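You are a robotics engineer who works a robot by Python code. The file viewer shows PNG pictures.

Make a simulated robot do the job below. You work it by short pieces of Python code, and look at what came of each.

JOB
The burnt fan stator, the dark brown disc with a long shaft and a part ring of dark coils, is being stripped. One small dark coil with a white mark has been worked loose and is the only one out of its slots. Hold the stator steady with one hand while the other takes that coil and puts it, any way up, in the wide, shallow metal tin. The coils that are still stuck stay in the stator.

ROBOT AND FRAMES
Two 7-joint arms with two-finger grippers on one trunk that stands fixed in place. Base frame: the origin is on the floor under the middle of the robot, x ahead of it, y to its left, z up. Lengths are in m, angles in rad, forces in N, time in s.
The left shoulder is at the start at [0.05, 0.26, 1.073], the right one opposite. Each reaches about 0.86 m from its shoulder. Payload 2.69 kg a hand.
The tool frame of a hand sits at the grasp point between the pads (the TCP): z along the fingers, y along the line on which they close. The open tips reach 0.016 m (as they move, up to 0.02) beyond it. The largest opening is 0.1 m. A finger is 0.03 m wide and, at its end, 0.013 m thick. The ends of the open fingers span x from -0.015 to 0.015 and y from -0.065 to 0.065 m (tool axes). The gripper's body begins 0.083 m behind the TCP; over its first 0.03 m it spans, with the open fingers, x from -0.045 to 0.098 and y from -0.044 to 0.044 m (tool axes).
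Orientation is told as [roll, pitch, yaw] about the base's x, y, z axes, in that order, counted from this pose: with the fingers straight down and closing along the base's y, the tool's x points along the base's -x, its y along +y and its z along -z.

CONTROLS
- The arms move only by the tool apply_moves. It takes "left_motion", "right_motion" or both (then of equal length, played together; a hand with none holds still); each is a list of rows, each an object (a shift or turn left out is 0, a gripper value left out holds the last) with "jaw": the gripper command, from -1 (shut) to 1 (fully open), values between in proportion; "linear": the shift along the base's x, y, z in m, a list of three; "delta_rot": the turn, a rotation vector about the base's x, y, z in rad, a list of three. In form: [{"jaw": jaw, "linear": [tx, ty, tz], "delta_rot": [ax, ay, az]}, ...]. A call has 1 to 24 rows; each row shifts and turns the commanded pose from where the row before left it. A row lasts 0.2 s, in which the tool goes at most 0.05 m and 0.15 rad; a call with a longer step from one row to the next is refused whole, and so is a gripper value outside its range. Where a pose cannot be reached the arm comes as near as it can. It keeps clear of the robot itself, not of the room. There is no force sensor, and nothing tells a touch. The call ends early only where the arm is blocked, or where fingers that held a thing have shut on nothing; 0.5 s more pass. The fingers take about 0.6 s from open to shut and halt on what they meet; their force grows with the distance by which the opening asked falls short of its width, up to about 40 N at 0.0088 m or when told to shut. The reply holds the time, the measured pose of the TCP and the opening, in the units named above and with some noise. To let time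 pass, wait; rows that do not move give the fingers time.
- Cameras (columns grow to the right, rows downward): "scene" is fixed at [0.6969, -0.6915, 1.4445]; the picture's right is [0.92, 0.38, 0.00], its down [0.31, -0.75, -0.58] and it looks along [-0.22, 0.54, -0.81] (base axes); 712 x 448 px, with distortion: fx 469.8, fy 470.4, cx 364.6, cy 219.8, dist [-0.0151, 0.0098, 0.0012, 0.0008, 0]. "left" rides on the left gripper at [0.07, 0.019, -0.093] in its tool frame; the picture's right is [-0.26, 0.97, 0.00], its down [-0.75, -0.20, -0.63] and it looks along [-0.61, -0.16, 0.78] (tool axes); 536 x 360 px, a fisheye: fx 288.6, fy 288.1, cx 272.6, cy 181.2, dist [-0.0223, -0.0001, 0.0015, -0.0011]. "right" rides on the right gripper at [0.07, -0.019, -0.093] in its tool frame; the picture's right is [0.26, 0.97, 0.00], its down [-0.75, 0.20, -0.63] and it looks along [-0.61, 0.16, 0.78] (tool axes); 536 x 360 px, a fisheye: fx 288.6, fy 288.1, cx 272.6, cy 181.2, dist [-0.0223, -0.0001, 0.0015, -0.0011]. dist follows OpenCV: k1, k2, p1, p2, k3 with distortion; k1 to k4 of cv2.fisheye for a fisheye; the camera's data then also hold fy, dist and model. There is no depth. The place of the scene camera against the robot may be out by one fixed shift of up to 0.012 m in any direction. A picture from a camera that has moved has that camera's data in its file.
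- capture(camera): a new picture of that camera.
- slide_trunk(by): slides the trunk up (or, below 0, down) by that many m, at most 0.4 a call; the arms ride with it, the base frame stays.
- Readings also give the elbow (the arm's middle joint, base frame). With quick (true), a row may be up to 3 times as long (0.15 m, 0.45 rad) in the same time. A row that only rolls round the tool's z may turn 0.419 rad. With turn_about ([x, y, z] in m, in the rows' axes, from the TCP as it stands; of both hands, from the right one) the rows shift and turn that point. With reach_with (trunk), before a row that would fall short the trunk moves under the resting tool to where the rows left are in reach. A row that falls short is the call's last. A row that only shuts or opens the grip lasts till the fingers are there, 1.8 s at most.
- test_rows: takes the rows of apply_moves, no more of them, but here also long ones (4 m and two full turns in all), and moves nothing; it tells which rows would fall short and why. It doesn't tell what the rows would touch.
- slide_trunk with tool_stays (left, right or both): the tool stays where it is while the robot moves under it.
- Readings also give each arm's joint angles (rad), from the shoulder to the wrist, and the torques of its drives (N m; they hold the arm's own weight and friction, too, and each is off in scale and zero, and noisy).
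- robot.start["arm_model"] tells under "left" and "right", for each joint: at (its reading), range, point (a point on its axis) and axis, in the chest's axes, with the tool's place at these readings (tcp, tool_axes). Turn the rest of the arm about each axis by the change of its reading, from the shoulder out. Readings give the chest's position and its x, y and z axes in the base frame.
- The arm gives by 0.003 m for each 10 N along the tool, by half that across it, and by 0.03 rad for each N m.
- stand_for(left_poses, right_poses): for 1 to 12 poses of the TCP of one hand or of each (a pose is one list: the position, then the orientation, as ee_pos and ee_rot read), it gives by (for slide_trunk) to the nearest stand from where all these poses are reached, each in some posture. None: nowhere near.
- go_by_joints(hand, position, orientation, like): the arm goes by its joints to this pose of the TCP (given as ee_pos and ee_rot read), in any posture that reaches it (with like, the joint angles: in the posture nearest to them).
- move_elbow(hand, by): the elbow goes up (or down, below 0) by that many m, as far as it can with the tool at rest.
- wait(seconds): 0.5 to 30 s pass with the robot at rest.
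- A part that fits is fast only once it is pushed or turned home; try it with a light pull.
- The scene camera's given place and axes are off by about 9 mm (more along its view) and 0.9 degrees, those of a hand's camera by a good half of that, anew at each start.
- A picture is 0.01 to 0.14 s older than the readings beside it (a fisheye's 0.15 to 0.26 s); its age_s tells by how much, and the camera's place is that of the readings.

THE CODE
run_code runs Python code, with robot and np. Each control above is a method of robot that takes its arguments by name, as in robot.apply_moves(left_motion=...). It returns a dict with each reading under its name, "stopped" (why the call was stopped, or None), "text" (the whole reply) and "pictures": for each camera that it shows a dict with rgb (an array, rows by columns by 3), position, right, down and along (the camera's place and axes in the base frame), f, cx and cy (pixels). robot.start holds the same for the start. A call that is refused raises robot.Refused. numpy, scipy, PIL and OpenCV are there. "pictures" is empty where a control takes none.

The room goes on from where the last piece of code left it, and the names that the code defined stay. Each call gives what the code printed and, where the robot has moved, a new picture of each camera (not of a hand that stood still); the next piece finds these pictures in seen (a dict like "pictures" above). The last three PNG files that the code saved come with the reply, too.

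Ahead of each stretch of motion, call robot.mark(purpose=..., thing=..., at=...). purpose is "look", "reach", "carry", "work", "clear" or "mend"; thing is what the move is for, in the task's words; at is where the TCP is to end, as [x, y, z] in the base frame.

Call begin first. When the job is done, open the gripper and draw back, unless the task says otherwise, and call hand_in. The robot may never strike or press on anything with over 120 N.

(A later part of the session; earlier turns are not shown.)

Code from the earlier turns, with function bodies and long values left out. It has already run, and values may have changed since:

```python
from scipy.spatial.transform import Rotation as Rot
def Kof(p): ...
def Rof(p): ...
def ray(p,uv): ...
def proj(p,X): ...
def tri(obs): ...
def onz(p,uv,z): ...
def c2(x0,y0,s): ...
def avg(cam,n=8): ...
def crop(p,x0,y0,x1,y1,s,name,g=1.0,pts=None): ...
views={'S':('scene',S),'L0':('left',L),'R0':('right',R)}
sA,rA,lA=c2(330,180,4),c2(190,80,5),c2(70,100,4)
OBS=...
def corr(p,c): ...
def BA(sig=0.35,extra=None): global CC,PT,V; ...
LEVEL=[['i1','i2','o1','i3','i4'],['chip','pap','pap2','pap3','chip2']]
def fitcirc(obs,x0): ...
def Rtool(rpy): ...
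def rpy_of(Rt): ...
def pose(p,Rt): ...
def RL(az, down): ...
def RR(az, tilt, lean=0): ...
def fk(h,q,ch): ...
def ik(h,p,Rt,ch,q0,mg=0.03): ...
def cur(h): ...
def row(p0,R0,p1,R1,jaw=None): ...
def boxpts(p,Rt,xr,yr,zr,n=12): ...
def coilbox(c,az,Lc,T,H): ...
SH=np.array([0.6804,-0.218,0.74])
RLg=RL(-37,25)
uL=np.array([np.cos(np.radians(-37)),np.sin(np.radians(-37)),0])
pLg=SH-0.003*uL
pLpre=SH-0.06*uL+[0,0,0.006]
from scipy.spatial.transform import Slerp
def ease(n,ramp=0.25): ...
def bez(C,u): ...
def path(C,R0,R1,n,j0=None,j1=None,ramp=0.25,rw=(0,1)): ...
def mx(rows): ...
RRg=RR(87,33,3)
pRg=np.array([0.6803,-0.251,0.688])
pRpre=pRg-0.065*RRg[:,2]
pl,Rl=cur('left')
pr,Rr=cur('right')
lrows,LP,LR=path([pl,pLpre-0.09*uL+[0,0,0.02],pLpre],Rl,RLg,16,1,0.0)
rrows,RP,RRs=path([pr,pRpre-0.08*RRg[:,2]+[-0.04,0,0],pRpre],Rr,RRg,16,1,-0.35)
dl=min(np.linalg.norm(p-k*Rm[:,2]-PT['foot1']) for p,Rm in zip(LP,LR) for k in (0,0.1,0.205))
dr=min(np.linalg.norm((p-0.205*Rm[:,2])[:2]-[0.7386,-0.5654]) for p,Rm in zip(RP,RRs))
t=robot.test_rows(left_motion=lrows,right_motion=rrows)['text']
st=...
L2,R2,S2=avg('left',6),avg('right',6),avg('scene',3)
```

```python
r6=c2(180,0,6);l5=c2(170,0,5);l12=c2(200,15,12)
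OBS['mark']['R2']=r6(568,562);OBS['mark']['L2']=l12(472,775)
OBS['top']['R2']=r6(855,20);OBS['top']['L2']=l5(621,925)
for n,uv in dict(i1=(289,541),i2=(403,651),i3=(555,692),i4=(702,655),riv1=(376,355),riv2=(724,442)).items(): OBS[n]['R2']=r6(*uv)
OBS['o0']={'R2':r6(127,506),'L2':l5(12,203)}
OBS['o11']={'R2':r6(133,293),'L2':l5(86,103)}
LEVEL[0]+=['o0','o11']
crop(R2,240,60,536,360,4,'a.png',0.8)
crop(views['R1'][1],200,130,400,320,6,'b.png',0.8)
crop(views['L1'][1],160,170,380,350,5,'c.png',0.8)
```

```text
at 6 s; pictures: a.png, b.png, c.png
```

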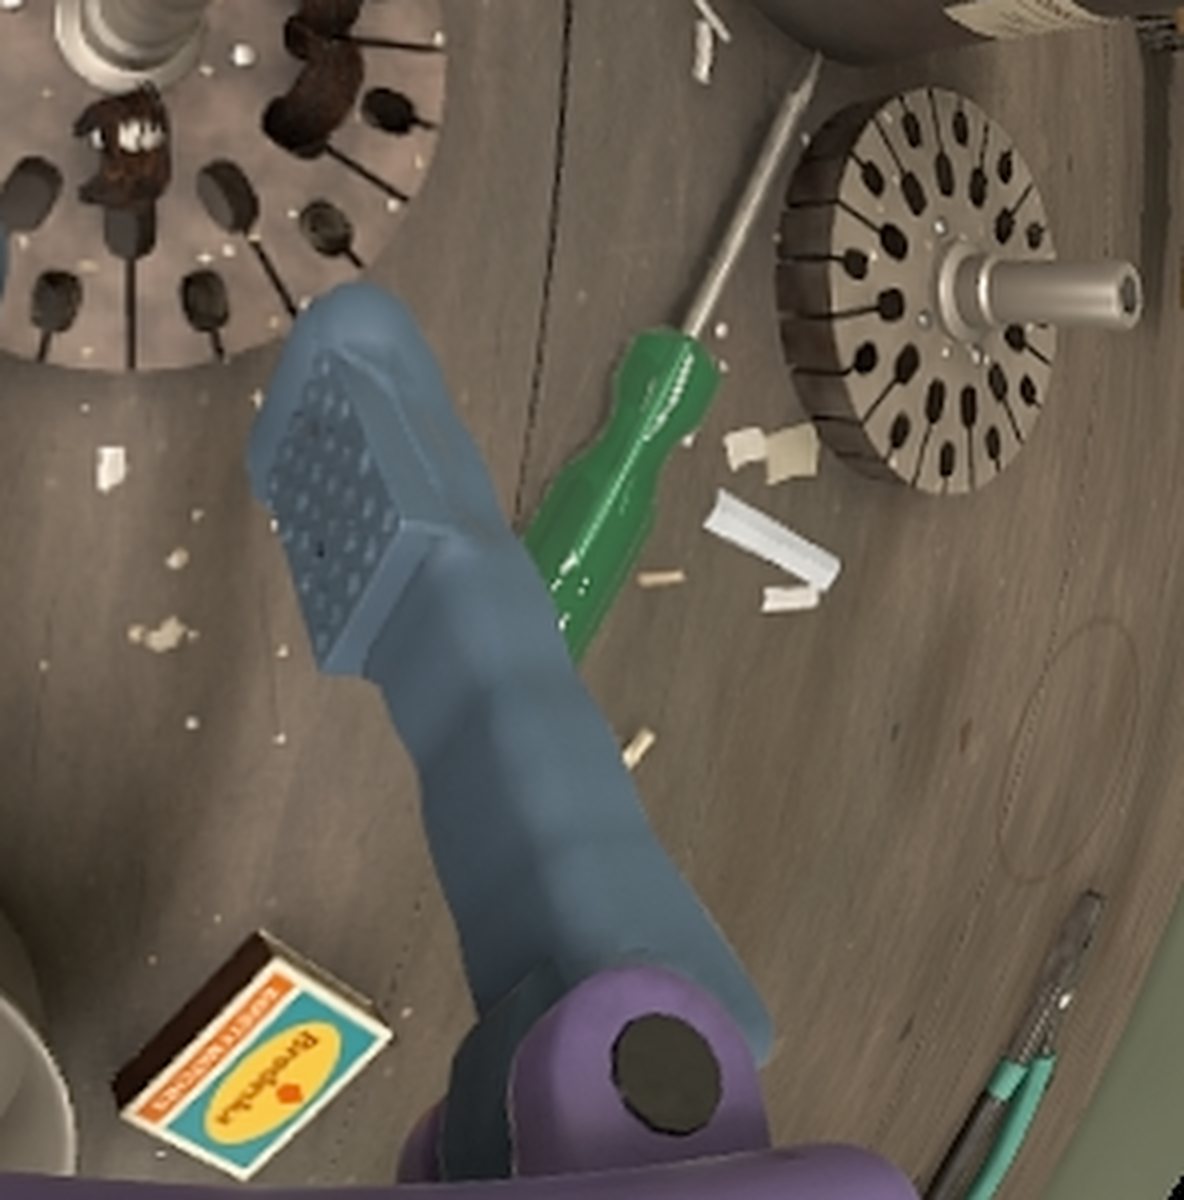

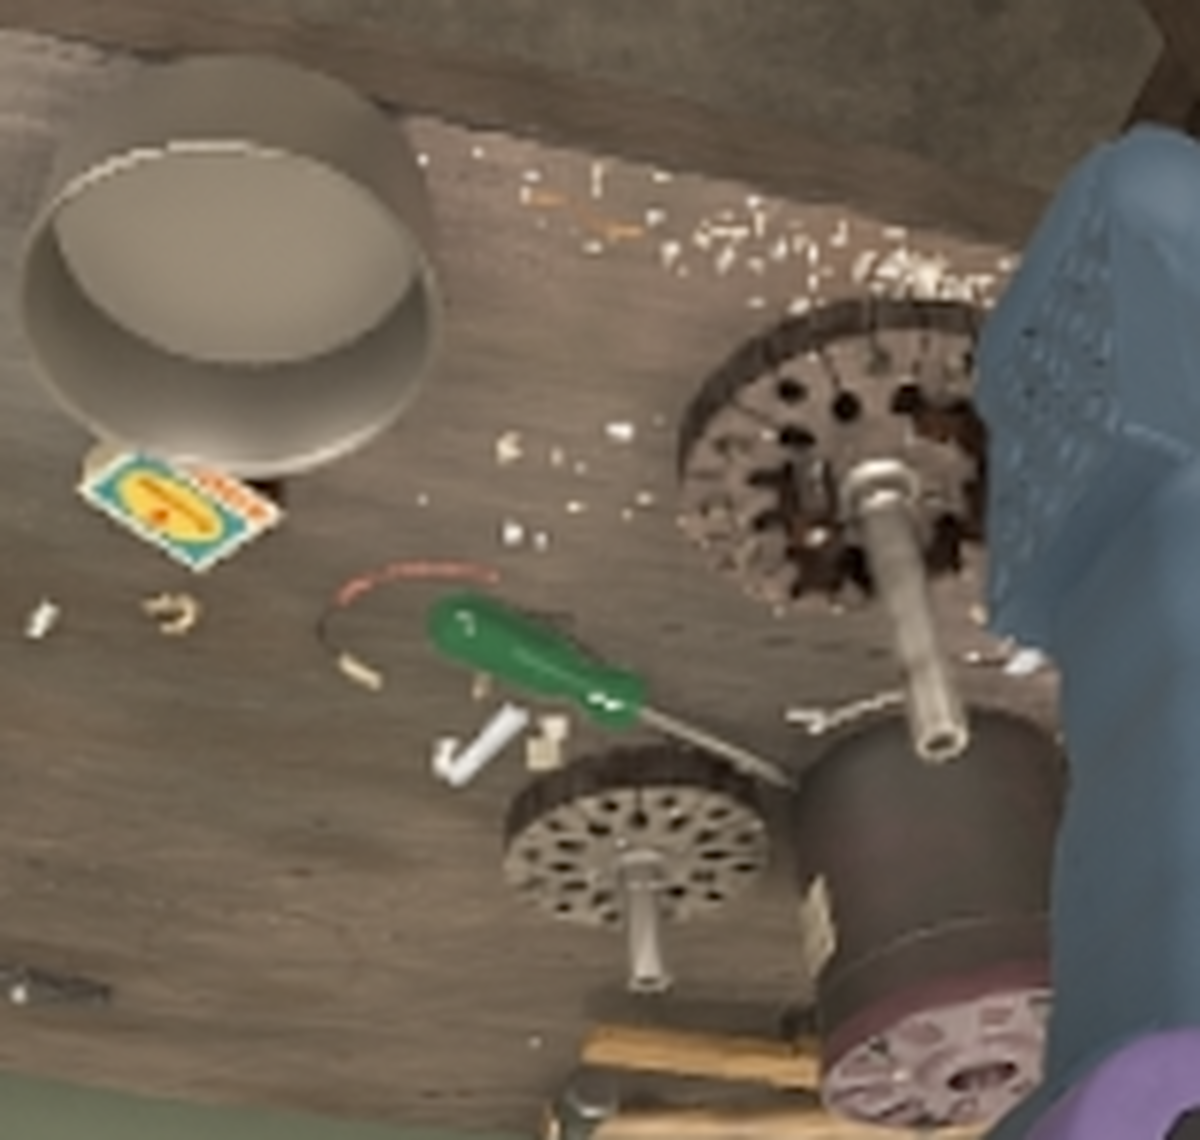

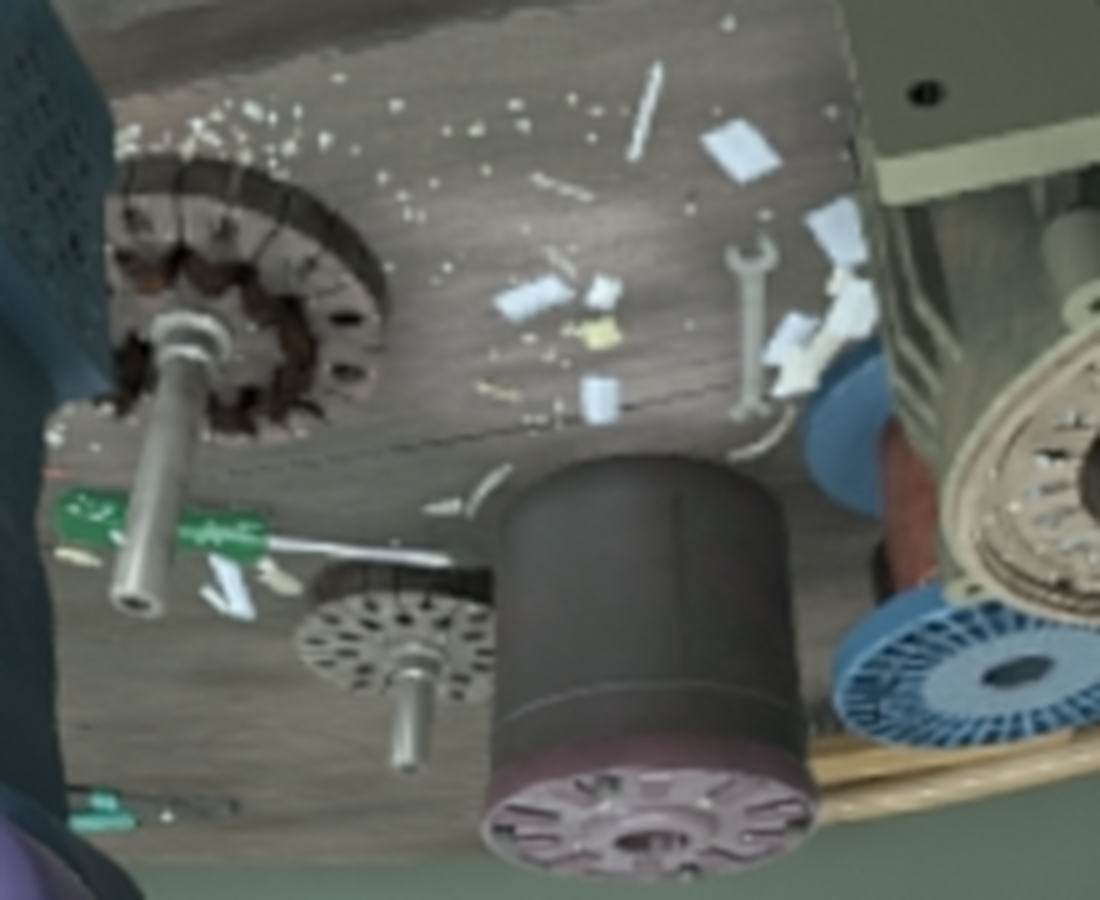

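```python
a=c2(240,60,4);b=c2(200,130,6);c=c2(160,170,5)
for n,uv in dict(top2=(1128,295),chip=(111,467),chip2=(165,634),match=(272,1082)).items(): OBS[n]['R2']=a(*uv)
OBS['match']['S']=sA(492,860);OBS['match']['R0']=rA(224,477)
for n,uv in dict(top=(941,740),top2=(650,983),chip=(621,431),chip2=(510,445),mark=(818,536),i1=(845,405),i2=(796,435),o1=(792,390),mot=(981,1076),match=(171,507)).items(): OBS[n]['R1']=b(*uv)
for n,uv in dict(top=(137,603),top2=(407,768),pap=(600,399),pap2=(741,151),pap3=(532,298),blue=(1018,673),mot=(652,843),lug2=(970,591)).items(): OBS[n]['L1']=c(*uv)
OBS['top2']['L2']=np.array([394.7,91.0])
OBS['post']={'S':c2(180,180,4)(670,807),'R0':np.array([282,43.]),'L0':np.array([169,73.])}
OBS.pop('post');OBS.pop('foot1');OBS.pop('o0')
BA(0.5,extra=lambda D:((D['riv1']+D['riv2'])[:2]/2-D['top'][:2])/0.0004)
def intool(h,X):
    p,Rt=cur(h);return Rt.T@(X-p)
print('shaft in left',intool('left',np.r_[PT['top'][:2],0.74]),'mark in right',intool('right',PT['mark']))
zd=np.mean([PT[k][2] for k in ('i1','i2','i3','i4')])
print('disc',zd,[onz(V['R2'],r6(*uv),zd) for uv in [(472,553),(480,655),(545,668),(500,515),(31,401),(1024,434),(557,912)]])
print('top',[onz(V['R2'],r6(*uv),zd+0.021) for uv in [(617,560),(612,640),(585,660),(590,495),(515,600)]])
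```

```text
{'scene': array([-0.0078,  0.    , -0.0087,  0.008 , -0.003 ,  0.0039]), 'left': array([-0.0015, -0.003 ,  0.0024, -0.0022,  0.0006,  0.005 ]), 'right': array([ 0.0089, -0.0021, -0.0048, -0.0003,  0.0028, -0.0035])}
top [ 0.6805 -0.219   0.7664] {'S': [-0.0, 0.1], 'L0': [0.1, -0.2], 'R0': [-0.1, 0.2], 'R2': [-0.1, 0.0], 'L2': [-0.2, -0.1], 'R1': [0.3, 0.1], 'L1': [0.3, 0.3]}
mark [ 0.6806 -0.2444  0.6944] {'S': [0.0, -0.0], 'L0': [0.2, 0.0], 'R0': [-0.2, 0.1], 'R2': [-0.3, 0.2], 'L2': [0.3, 0.0], 'R1': [0.2, -0.2]}
i1 [ 0.6537 -0.2417  0.6662] {'S': [-0.0, -0.0], 'L0': [-0.4, -0.3], 'R0': [-0.1, 0.3], 'R2': [0.1, 0.0], 'R1': [0.3, 0.1]}
i2 [ 0.6686 -0.2522  0.6664] {'S': [-0.2, -0.0], 'L0': [-0.0, -0.1], 'R0': [-0.2, 0.0], 'R2': [0.1, -0.1], 'R1': [0.0, 0.1]}
o1 [ 0.6514 -0.2604  0.6664] {'S': [-0.1, 0.0], 'L0': [-0.0, -0.1], 'R0': [-0.1, 0.3], 'R1': [0.1, -0.1]}
i3 [ 0.6865 -0.2538  0.6664] {'S': [-0.1, 0.1], 'R0': [-0.2, 0.0], 'R2': [0.0, -0.1]}
i4 [ 0.703  -0.2461  0.6663] {'S': [-0.3, 0.0], 'R0': [-0.3, 0.0], 'R2': [0.1, -0.1]}
riv1 [ 0.6594 -0.218   0.6665] {'S': [-0.1, 0.1], 'L0': [0.1, 0.1], 'R2': [0.0, -0.0]}
riv2 [ 0.7016 -0.2199  0.6663] {'S': [-0.1, 0.1], 'R0': [-0.0, 0.0], 'R2': [0.0, -0.0]}
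yh1 [0.699  0.2246 0.8073] {'S': [0.1, -0.0], 'L0': [-0.2, -0.0], 'R0': [0.2, -0.0]}
yh2 [0.6997 0.225  0.7755] {'S': [-0.0, 0.2], 'L0': [0.1, 0.2], 'R0': [0.1, -0.3]}
mot [ 0.8522 -0.1132  0.7816] {'S': [-0.1, 0.3], 'L0': [0.4, 0.2], 'R0': [0.1, 0.5], 'R1': [0.2, -0.3], 'L1': [-0.4, -0.1]}
top2 [ 0.8979 -0.2203  0.723 ] {'S': [0.0, -0.2], 'L0': [-0.4, -0.0], 'R0': [-0.3, -0.3], 'R2': [0.2, 0.2], 'R1': [0.1, -0.7], 'L1': [0.5, -0.1], 'L2': [0.2, 0.1]}
lug [0.593  0.0293 0.7847] {'S': [-0.1, -0.0], 'L0': [0.0, -0.1], 'R0': [-0.1, 0.2]}
lug2 [0.6967 0.0002 0.7839] {'S': [0.3, -0.4], 'L0': [-0.3, -0.1], 'L1': [0.0, -0.1]}
chip [ 0.6936 -0.2979  0.6486] {'S': [-0.1, 0.1], 'R0': [0.2, 0.4], 'R2': [0.1, -0.0], 'R1': [-0.1, -0.6]}
pap [ 0.766  -0.1076  0.6482] {'S': [-0.3, 0.2], 'L0': [0.0, 0.0], 'L1': [0.2, 0.2]}
pap2 [ 0.663  -0.0402  0.6479] {'S': [-0.3, -0.1], 'L0': [0.1, 0.0], 'L1': [-0.0, 0.3]}
pap3 [ 0.7084 -0.1157  0.6485] {'S': [-0.1, 0.3], 'L0': [0.1, -0.2], 'L1': [0.2, 0.2]}
blue [0.8089 0.0166 0.7574] {'S': [0.0, -0.1], 'L0': [-0.0, 0.3], 'L1': [-0.1, -0.3]}
match [ 0.7483 -0.4269  0.6619] {'S': [0.3, -0.3], 'R0': [-0.5, 0.1], 'R2': [-0.0, 0.1], 'R1': [0.1, -0.3]}
chip2 [ 0.7092 -0.329   0.6483] {'S': [0.6, -0.0], 'R0': [-0.1, 0.6], 'R2': [-0.4, -0.0], 'R1': [-0.1, -0.1]}
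foot2 [0.568  0.0453 0.7584] {'S': [0.7, -0.2], 'L0': [-0.3, -0.2], 'R0': [0.3, 0.0]}
o11 [ 0.6304 -0.215   0.6666] {'R2': [0.2, -0.1], 'L2': [-0.2, -0.0]}
shaft in left [-0.019  -0.0006  0.0562] mark in right [ 0.0069 -0.0008  0.064 ]
disc 0.6663206144092699 [array([ 0.6744, -0.2395,  0.6663]), array([ 0.6773, -0.2511,  0.6663]), array([ 0.6849, -0.2513,  0.6663]), array([ 0.6768, -0.2345,  0.6663]), array([ 0.6212, -0.2297,  0.6663]), array([ 0.74  , -0.2086,  0.6663]), array([ 0.6909, -0.2789,  0.6663])]
top [array([ 0.687 , -0.2415,  0.6873]), array([ 0.6878, -0.25  ,  0.6873]), array([ 0.6854, -0.2526,  0.6873]), array([ 0.683 , -0.2352,  0.6873]), array([ 0.6772, -0.2478,  0.6873])]
at 6 s; pictures: none, as the robot has not moved
```

```python
pl,Rl=cur('left')
pl2=L2['position']-Rl@np.array([0.07,0.0187,-0.093]);print(pl,pl2)
pl=(pl+pl2)/2
pLg=np.r_[PT['top'][:2],0.745]-0.003*uL
lrows,_,_=path([pl,pLg],RLg,RLg,5,0.0,-0.45,ramp=0.4)
lrows+=[{'jaw':-0.6},{'jaw':-0.7},{'jaw':-0.88}]
robot.mark(purpose='reach',thing='burnt fan stator, by its shaft',at=pLg.tolist())
st=robot.apply_moves(left_motion=lrows);print(st['text'],pLg)
R3=avg('right',5);L3=avg('left',3)
crop(R3,180,0,380,160,6,'a.png',0.7,proj(corr(R3,CC['right']),[PT[k] for k in ('mark','riv1','riv2','i1','i4','top')]))
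```

```text
[ 0.6339 -0.1829  0.7465] [ 0.6328 -0.1825  0.7453]
time: 8.3
left_ee_pos: [0.6775, -0.2176, 0.7435]
left_ee_rot: [0.002, -1.139, -0.644]
left_opening: 0.015
left_joint angles: [1.381, -0.251, -1.707, 0.796, 0.527, -0.468, 1.105]
left_joint torques: [17.63, -0.4, 7.57, -1.01, -0.54, 0.04, -0.01]
left_elbow: [0.3601, 0.1592, 0.8924]
right_ee_pos: [0.6769, -0.2854, 0.7441]
right_ee_rot: [0.062, 0.58, -1.592]
right_opening: 0.0325
right_joint angles: [1.454, 0.539, -1.41, 0.653, -1.14, 1.424, -1.473]
right_joint torques: [19.08, 1.13, 7.93, 1.18, 0.6, -0.16, 0.06]
right_elbow: [0.3412, -0.4089, 0.9251]
left joints allow a turn about the tool's z of: [4.887, -2.269]
trunk travel left (down, up): [-0.011, 0.312]
chest position: [-0.0, -0.0008, 0.9536]
chest axes: [[1.0, 0.0, 0.0], [0.0, 1.0, 0.0002], [0.0, -0.0002, 1.0]] [ 0.6781 -0.2172  0.745 ]
at 8 s; pictures: scene, left, a.png
```

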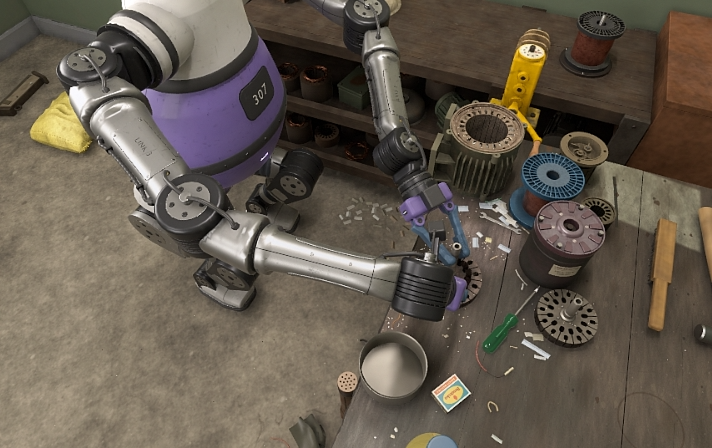

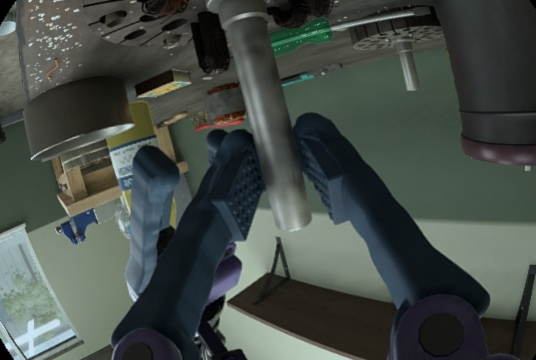

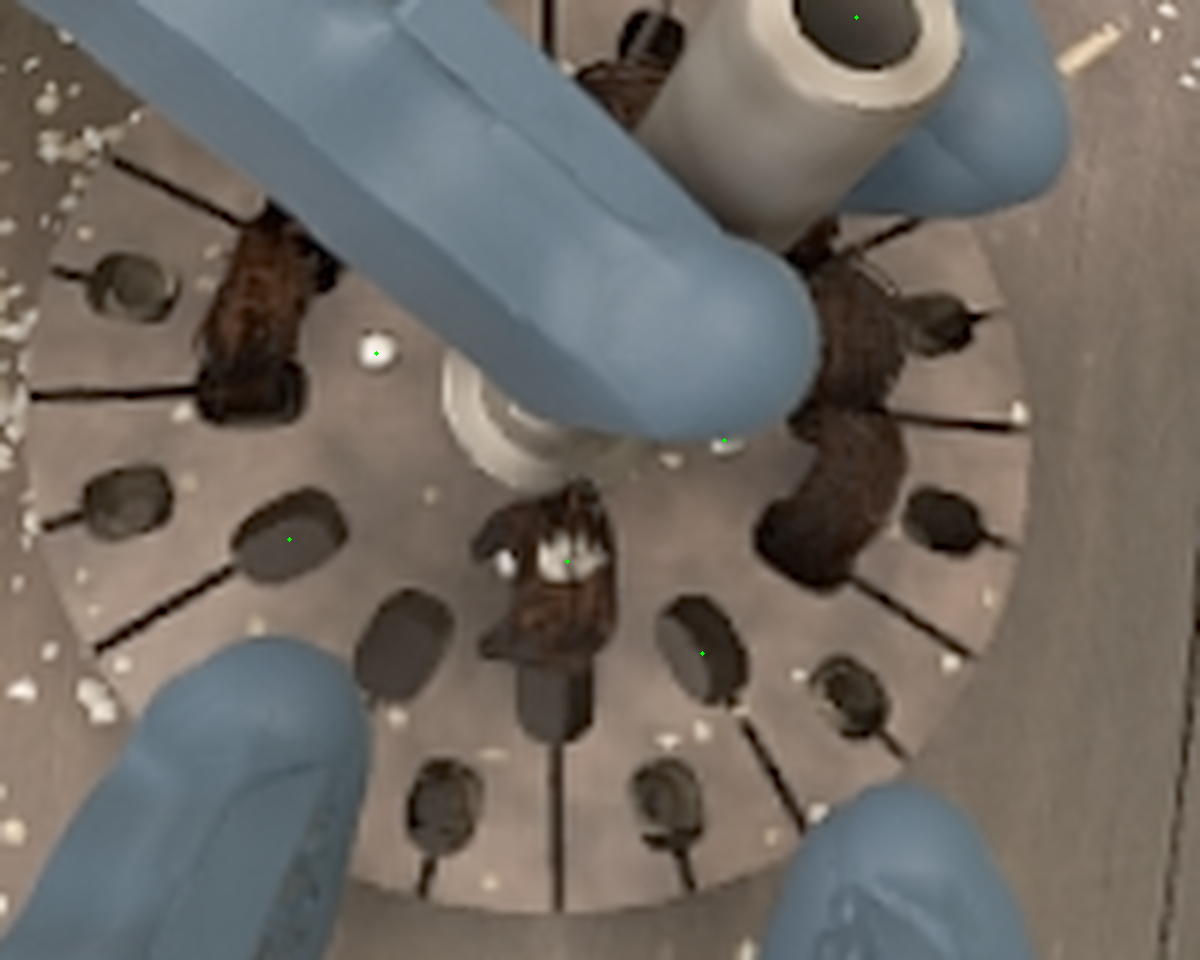

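```python
pr,Rr=cur('right')
pr2=R3['position']-Rr@np.array([0.07,-0.0187,-0.093]);print(pr,pr2)
pr=(pr+pr2)/2
RRg2=RR(92,33,3);pRg=np.array([0.6808,-0.2522,0.6945])
print(ik('right',pRg,RRg2,np.array(st['chest position']),st['right_joint angles']))
rrows,_,_=path([pr,pRg],RRg,RRg2,6,-0.35,-0.46,ramp=0.45)
t=robot.test_rows(right_motion=rrows)['text'];print(t)
if 'every row' in t:
    robot.mark(purpose='reach',thing='loose coil with the white mark',at=pRg.tolist())
    st=robot.apply_moves(right_motion=rrows);print(st['text'])
    R4=avg('right',5);L4=avg('left',5)
    crop(R4,180,40,380,240,5,'a.png',0.7,proj(corr(R4,CC['right']),[PT[k] for k in ('mark','riv1','riv2','i1','i4','top')]))
    crop(L4,130,0,310,150,6,'b.png',0.5,proj(corr(L4,CC['left']),[PT['mark'],cur('right')[0]]))
    print(intool('right',PT['mark']))
```

```text
[ 0.6769 -0.2854  0.7441] [ 0.677  -0.285   0.7426]
(array([ 1.3949,  0.4012, -1.4164,  0.4924, -1.1436,  1.4129, -1.612 ]), np.float64(4.3024616211662456e-07), np.float64(9.795045972596028e-07))
every row is in reach
time: 9.9
left_ee_pos: [0.6775, -0.2176, 0.7435]
left_ee_rot: [0.001, -1.139, -0.645]
left_opening: 0.015
left_joint angles: [1.381, -0.251, -1.707, 0.796, 0.527, -0.466, 1.103]
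left_joint torques: [17.42, -0.35, 7.12, -1.1, -0.49, -0.06, 0.04]
left_elbow: [0.3601, 0.1592, 0.8924]
right_ee_pos: [0.6825, -0.253, 0.6939]
right_ee_rot: [0.062, 0.579, -1.506]
right_opening: 0.0284
right_joint angles: [1.393, 0.398, -1.41, 0.478, -1.143, 1.415, -1.62]
right_joint torques: [20.12, 1.16, 5.71, 0.94, 0.56, -0.1, 0.02]
right_elbow: [0.3552, -0.3656, 0.9003]
right joints allow a turn about the tool's z of: [4.712, -1.396]
trunk travel left (down, up): [-0.011, 0.312]
chest position: [-0.0, -0.0007, 0.9536]
chest axes: [[1.0, 0.0, 0.0], [0.0, 1.0, 0.0001], [0.0, -0.0001, 1.0]]
[ 0.0076 -0.0016  0.0042]
at 10 s; pictures: scene, right, a.png, b.png
```

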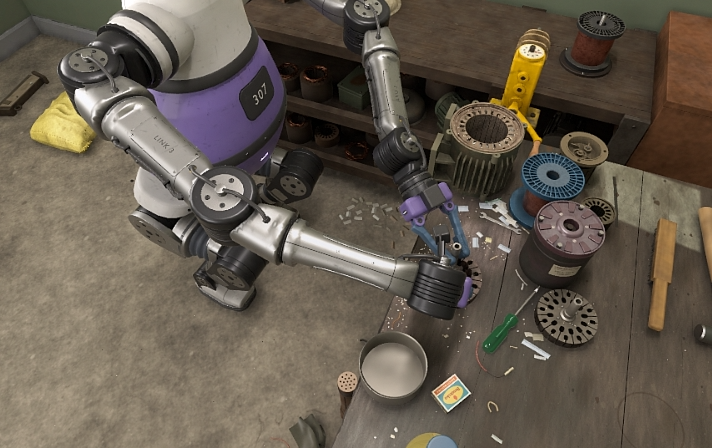

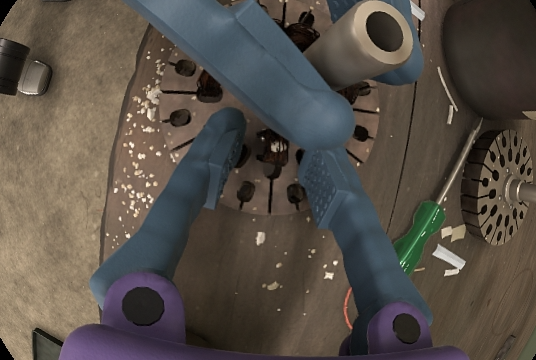

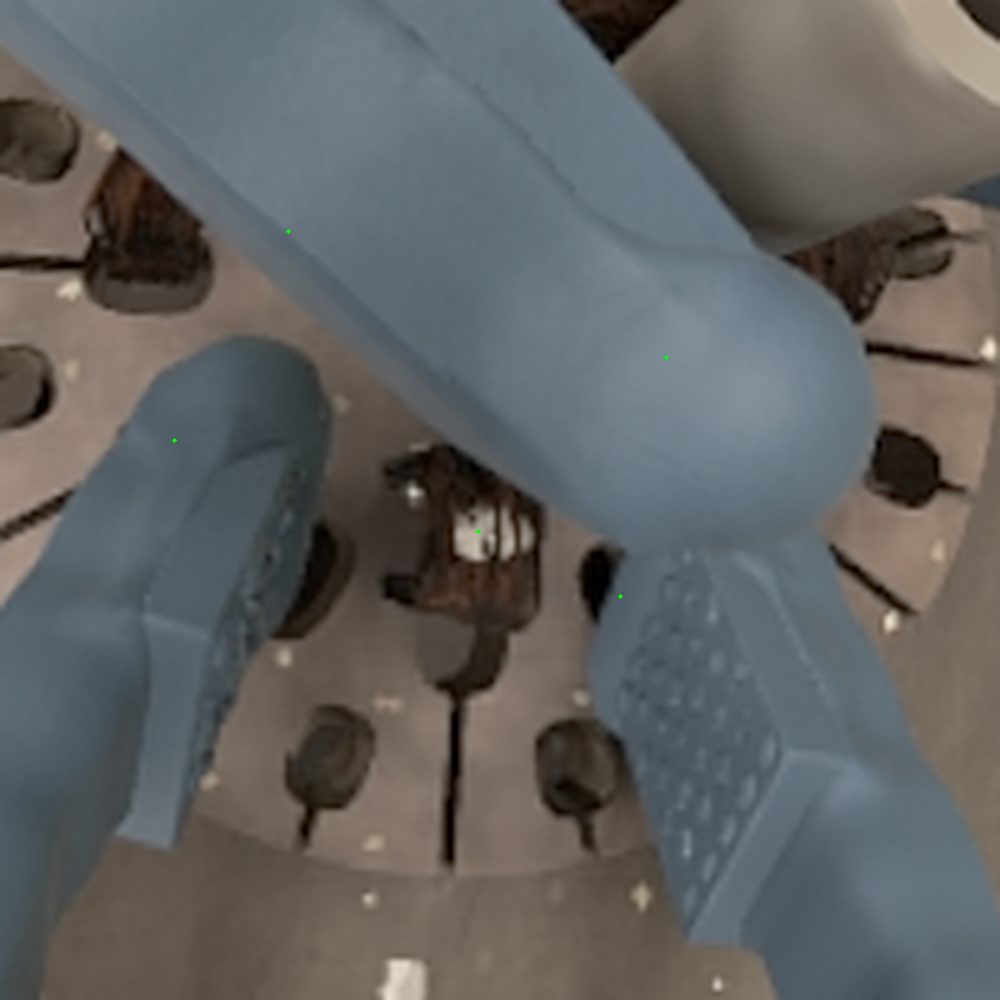

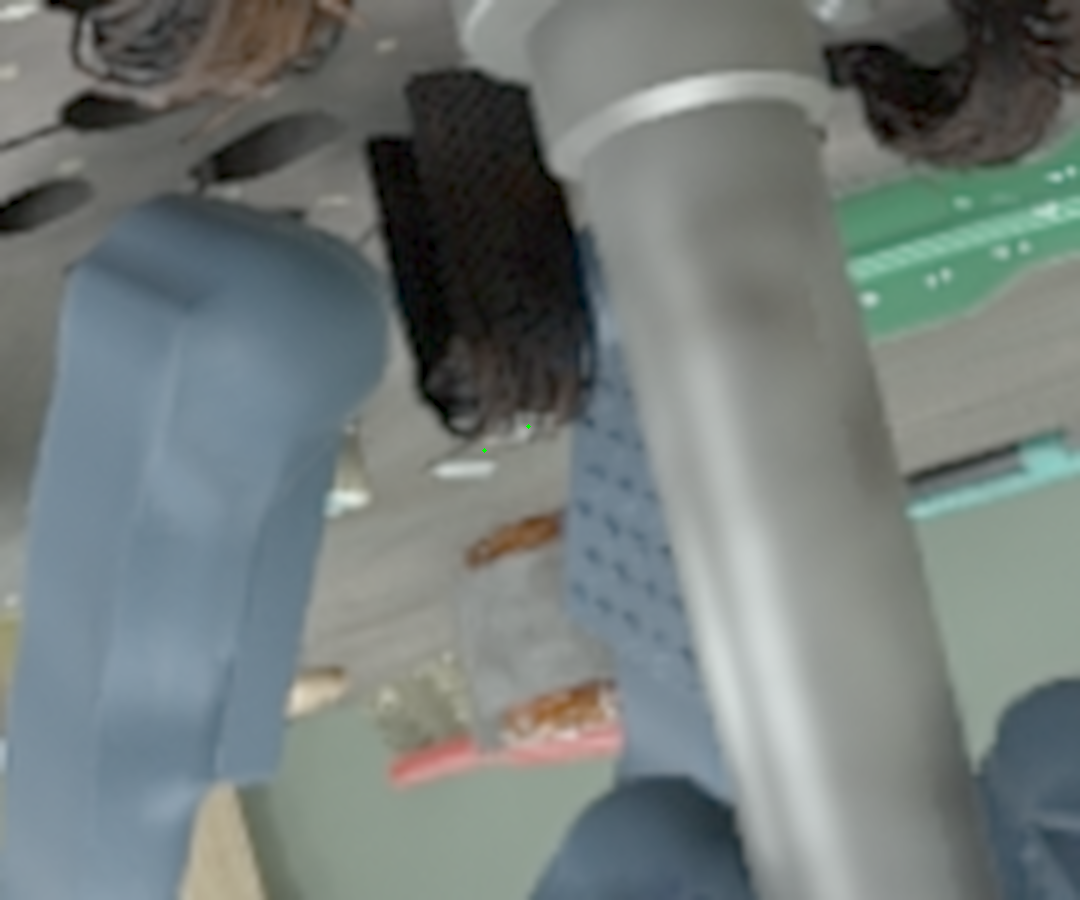

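```python
st=robot.apply_moves(right_motion=[{'jaw':-0.62,'linear':[-0.001,0,0]},{'jaw':-0.76},{'jaw':-0.93}]);print(st['text'])
R5=avg('right',4);L5=avg('left',4)
crop(R5,180,40,380,240,5,'a.png',0.7)
crop(L5,130,0,310,150,6,'b.png',0.5)
```

```text
time: 11.5
left_ee_pos: [0.6775, -0.2176, 0.7435]
left_ee_rot: [0.0, -1.14, -0.642]
left_opening: 0.015
left_joint angles: [1.381, -0.25, -1.707, 0.796, 0.527, -0.466, 1.105]
left_joint torques: [17.57, -0.16, 7.27, -1.08, -0.46, -0.08, 0.05]
left_elbow: [0.3601, 0.1592, 0.8924]
right_ee_pos: [0.6787, -0.2536, 0.6939]
right_ee_rot: [0.061, 0.58, -1.497]
right_opening: 0.0096
right_joint angles: [1.391, 0.401, -1.41, 0.483, -1.143, 1.421, -1.625]
right_joint torques: [19.69, 1.13, 6.22, 1.51, 0.61, -0.05, 0.03]
right_elbow: [0.3557, -0.3722, 0.9012]
right joints allow a turn about the tool's z of: [4.712, -1.396]
trunk travel left (down, up): [-0.011, 0.312]
chest position: [-0.0, -0.0007, 0.9536]
chest axes: [[1.0, 0.0, 0.0], [0.0, 1.0, 0.0002], [0.0, -0.0002, 1.0]]
at 12 s; pictures: scene, right, a.png, b.png
```

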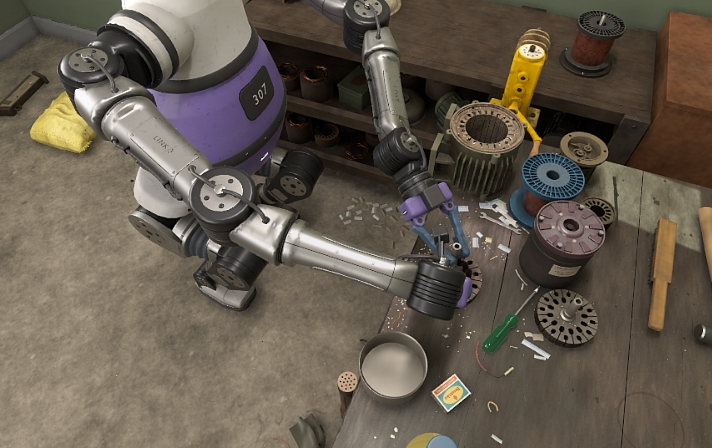

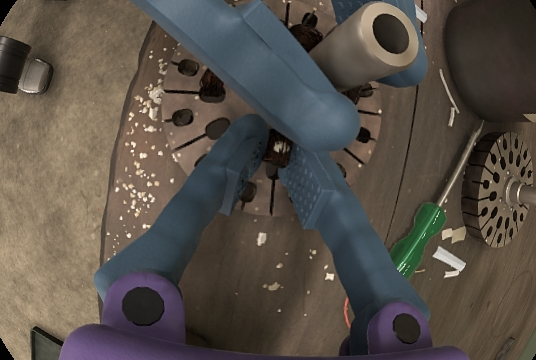

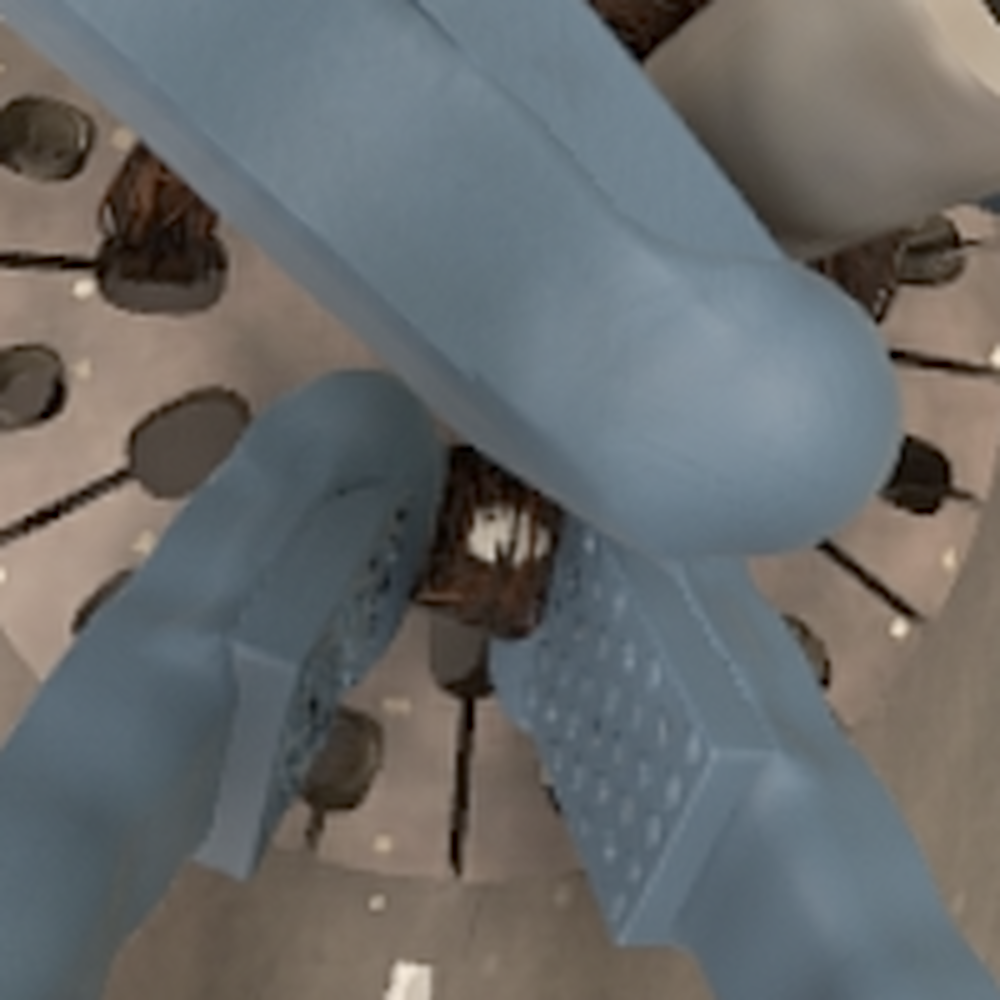

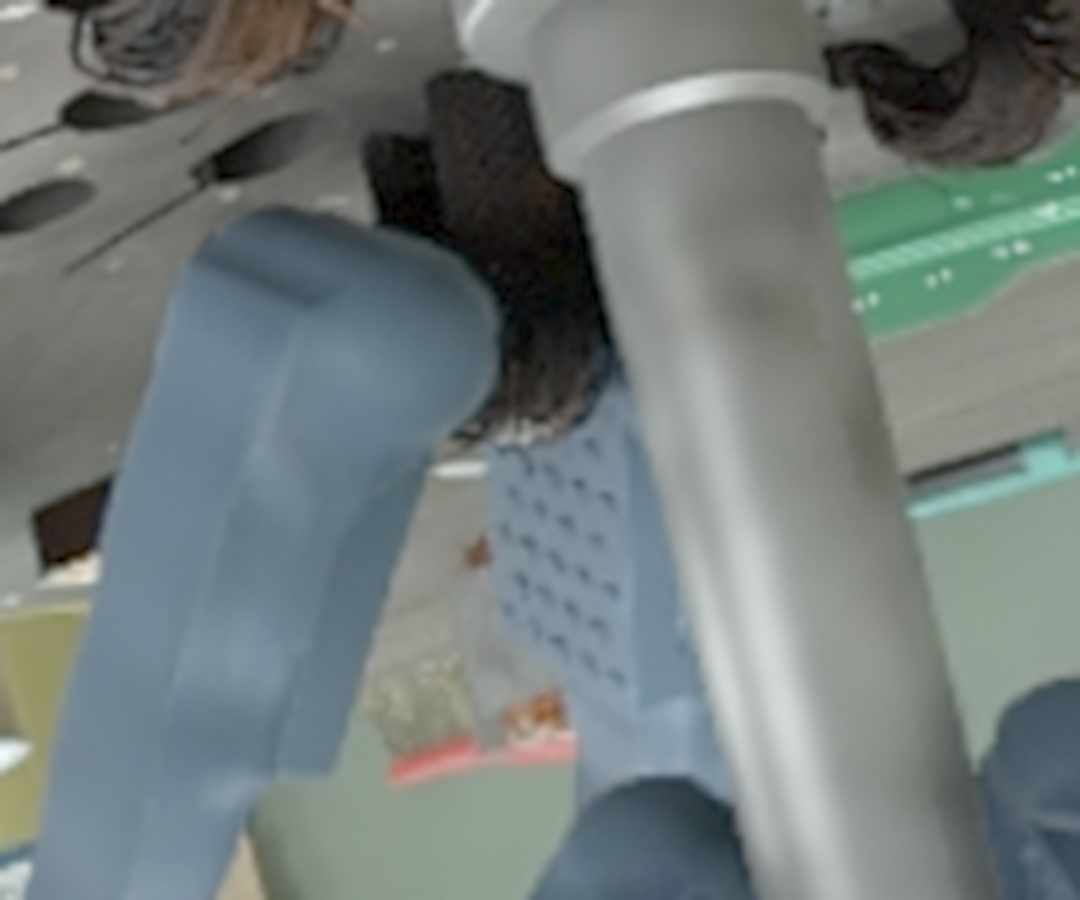

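```python
b=c2(200,130,6);sB=c2(180,180,4);lB=c2(0,140,5)
rim=fitcirc([('S',sB(*a)) for a in [(717,740),(850,607),(989,745),(855,872),(760,642),(950,648),(760,838),(945,835)]]+[('R1',b(*a)) for a in [(215,146),(22,300),(438,310),(240,475),(90,175),(360,440)]]+[('L0',lB(*a)) for a in [(530,208),(461,290),(600,406),(480,217),(620,246),(520,375)]],[0.65,-0.42,0.69,0.06]);print(rim)
fl=fitcirc([('S',sB(*a)) for a in [(850,652),(728,745),(972,765),(780,672),(925,680)]]+[('R1',b(*a)) for a in [(250,364),(100,308),(380,320),(60,240),(170,348)]],[0.65,-0.42,0.65,0.055]);print(fl)
TC=rim[0][:2]
ang=np.linspace(0,2*np.pi,60);circ=lambda x:np.c_[x[0]+x[3]*np.cos(ang),x[1]+x[3]*np.sin(ang),0*ang+x[2]]
crop(R2,100,230,300,360,5,'a.png',0.7,proj(V['R2'],np.vstack([circ(rim[0]),circ(fl[0])])))
crop(L5,0,40,180,180,5,'b.png',0.6,proj(corr(L5,CC['left']),np.vstack([circ(rim[0]),circ(fl[0])])))
pr,Rr=cur('right')
Rz=Rot.from_euler('z',-45,degrees=True).as_matrix();Rtin=Rz@Rr
ptin=np.r_[TC,0.68]-np.r_[(Rz@[0,0.004,0])[:2],0]
pab=ptin+[0,0,0.045]
rrows,RP,RRs=path([pr,pr+[0,-0.05,0.062],pab+[0,0.01,0.06],pab],Rr,Rtin,11,ramp=0.35,rw=(0.12,0.95))
print(mx(rrows),np.array(RP));print(robot.test_rows(right_motion=rrows+[row(pab,Rtin,ptin,Rtin)])['text'])
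print([round(np.linalg.norm((p-0.205*Rm[:,2])[:2]-[0.7386,-0.5654]),3) for p,Rm in zip(RP,RRs)])
```

```text
(array([ 0.6432, -0.4258,  0.6943,  0.0546]), array([ 0.6, -0.8, -0.1, -0.1, -0.8,  0. ,  1.7, -1.5, -0.2, -1.8,  0.2,
        1. ,  0.3, -0.8,  0.7, -2.4,  1. ,  0.6,  0.4,  1.8]))
(array([ 0.6435, -0.426 ,  0.6514,  0.0518]), array([-0.3,  0.7,  0. , -0.5, -0.2,  0.3,  0.4,  0.5, -0.6, -0.4]))
(np.float64(0.034606275141451225), np.float64(0.13223636888374607)) [[ 0.6787 -0.2536  0.6939]
 [ 0.6787 -0.2564  0.6972]
 [ 0.6781 -0.2655  0.7069]
 [ 0.676  -0.2826  0.7214]
 [ 0.6709 -0.3094  0.7382]
 [ 0.6635 -0.3407  0.7512]
 [ 0.6555 -0.371   0.7574]
 [ 0.6482 -0.3975  0.7561]
 [ 0.6431 -0.416   0.7475]
 [ 0.6409 -0.4248  0.7367]
 [ 0.6404 -0.428   0.7282]
 [ 0.6403 -0.4286  0.725 ]]
every row is in reach
[np.float64(0.209), np.float64(0.206), np.float64(0.198), np.float64(0.185), np.float64(0.171), np.float64(0.163), np.float64(0.163), np.float64(0.171), np.float64(0.181), np.float64(0.189), np.float64(0.191), np.float64(0.191)]
at 12 s; pictures: scene, a.png, b.png
```

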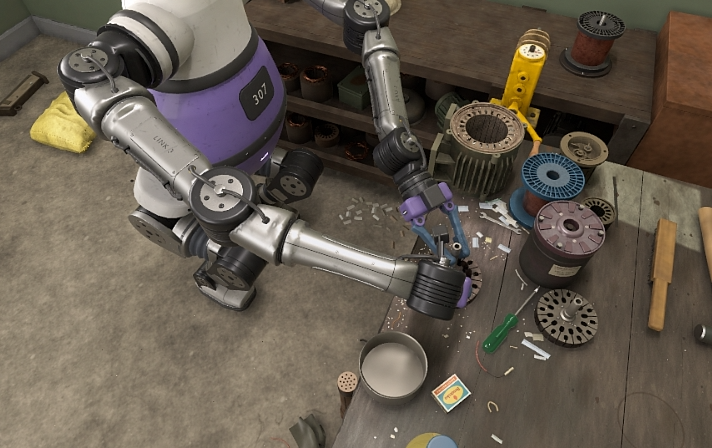

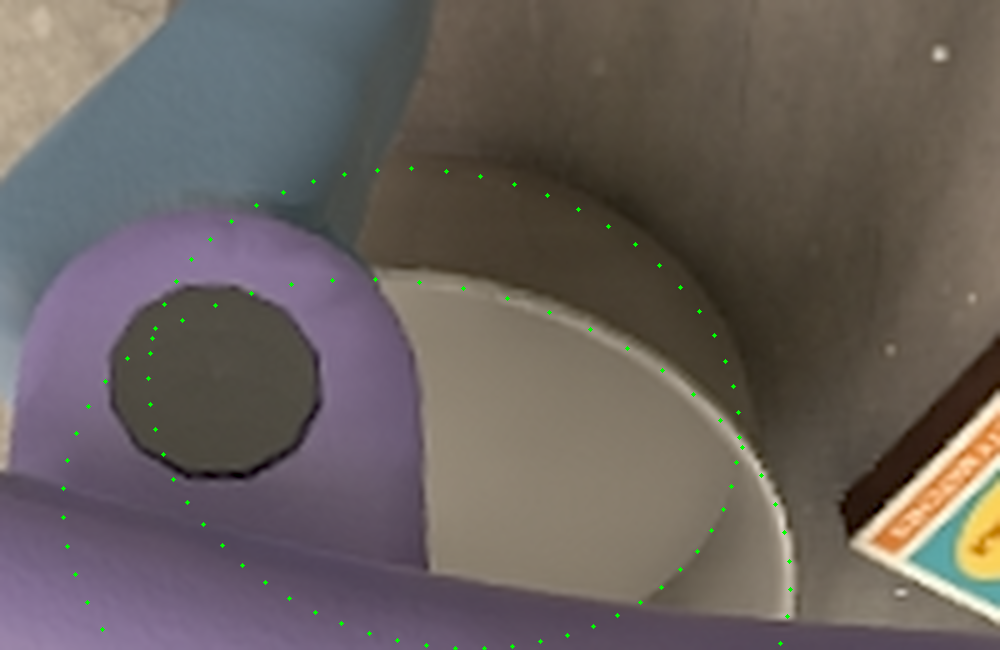

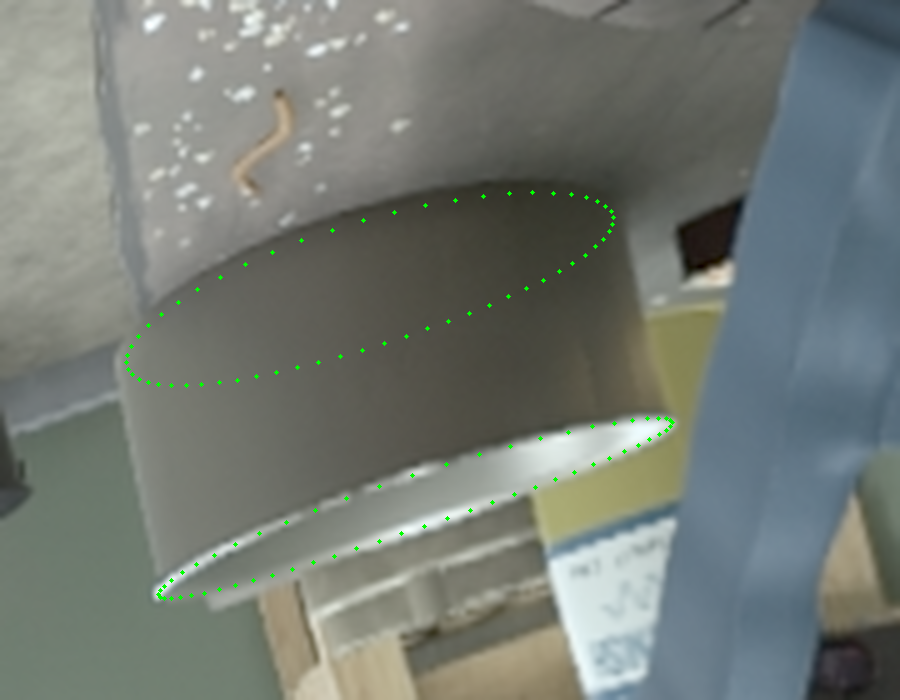

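```python
ptin[2]=0.6797
rrows,RP,RRs=path([pr,pr+[0,-0.04,0.05],np.array([0.655,-0.38,0.775]),ptin+[0,-0.002,0.095],ptin],Rr,Rtin,14,ramp=0.38,rw=(0.08,0.8))
RPa=np.array(RP);print(mx(rrows));print(np.c_[RPa,np.linalg.norm(RPa[:,:2]-TC,axis=1)])
near=np.abs(np.linalg.norm(RPa[:,:2]-TC,axis=1)-0.055)<0.035
t=robot.test_rows(right_motion=rrows)['text'];print(t,RPa[near,2].min())
if 'every row' in t and RPa[near,2].min()>0.738 and mx(rrows)[1]<0.15:
    robot.mark(purpose='carry',thing='loose coil, into the wide shallow metal tin',at=ptin.tolist())
    st=robot.apply_moves(right_motion=rrows);print(st['text'])
    R6=avg('right',4);L6=avg('left',4)
    crop(R6,140,20,420,280,4,'a.png',0.7,proj(corr(R6,CC['right']),circ(fl[0])))
    crop(L6,0,0,340,220,3,'b.png',0.6)
```

```text
(np.float64(0.031141862816056333), np.float64(0.12539368545551335))
[[ 0.6787 -0.2536  0.6939  0.1758]
 [ 0.6787 -0.2554  0.696   0.1741]
 [ 0.6784 -0.261   0.7023  0.1685]
 [ 0.6775 -0.2715  0.7122  0.1581]
 [ 0.6751 -0.2879  0.7248  0.1415]
 [ 0.6708 -0.311   0.7384  0.1181]
 [ 0.6645 -0.3392  0.7501  0.0892]
 [ 0.6578 -0.3662  0.7561  0.0614]
 [ 0.6515 -0.3902  0.7551  0.0366]
 [ 0.6462 -0.4094  0.7456  0.0166]
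 [ 0.6428 -0.421   0.7297  0.0048]
 [ 0.6412 -0.4265  0.7115  0.0021]
 [ 0.6405 -0.4284  0.6951  0.0037]
 [ 0.6404 -0.4287  0.6837  0.004 ]
 [ 0.6403 -0.4286  0.6797  0.004 ]]
every row is in reach 0.7501255925906756
time: 14.6
left_ee_pos: [0.6775, -0.2176, 0.7435]
left_ee_rot: [0.002, -1.141, -0.646]
left_opening: 0.015
left_joint angles: [1.384, -0.25, -1.705, 0.799, 0.531, -0.468, 1.101]
left_joint torques: [18.2, 0.16, 7.36, -1.64, -0.52, -0.05, -0.06]
left_elbow: [0.3573, 0.1587, 0.8909]
right_ee_pos: [0.6413, -0.4275, 0.6796]
right_ee_rot: [0.063, 0.577, -2.283]
right_opening: 0.0096
right_joint angles: [1.333, 0.986, -1.501, 1.114, -1.229, 0.948, -0.876]
right_joint torques: [14.78, 3.17, 10.11, 0.44, 0.27, -0.49, -0.01]
right_elbow: [0.2428, -0.523, 0.9084]
right joints allow a turn about the tool's z of: [4.014, -2.094]
trunk travel left (down, up): [-0.011, 0.312]
chest position: [0.0001, -0.001, 0.9535]
chest axes: [[1.0, 0.0, 0.0], [0.0, 1.0, 0.0002], [0.0, -0.0002, 1.0]]
at 15 s; pictures: scene, right, a.png, b.png
```

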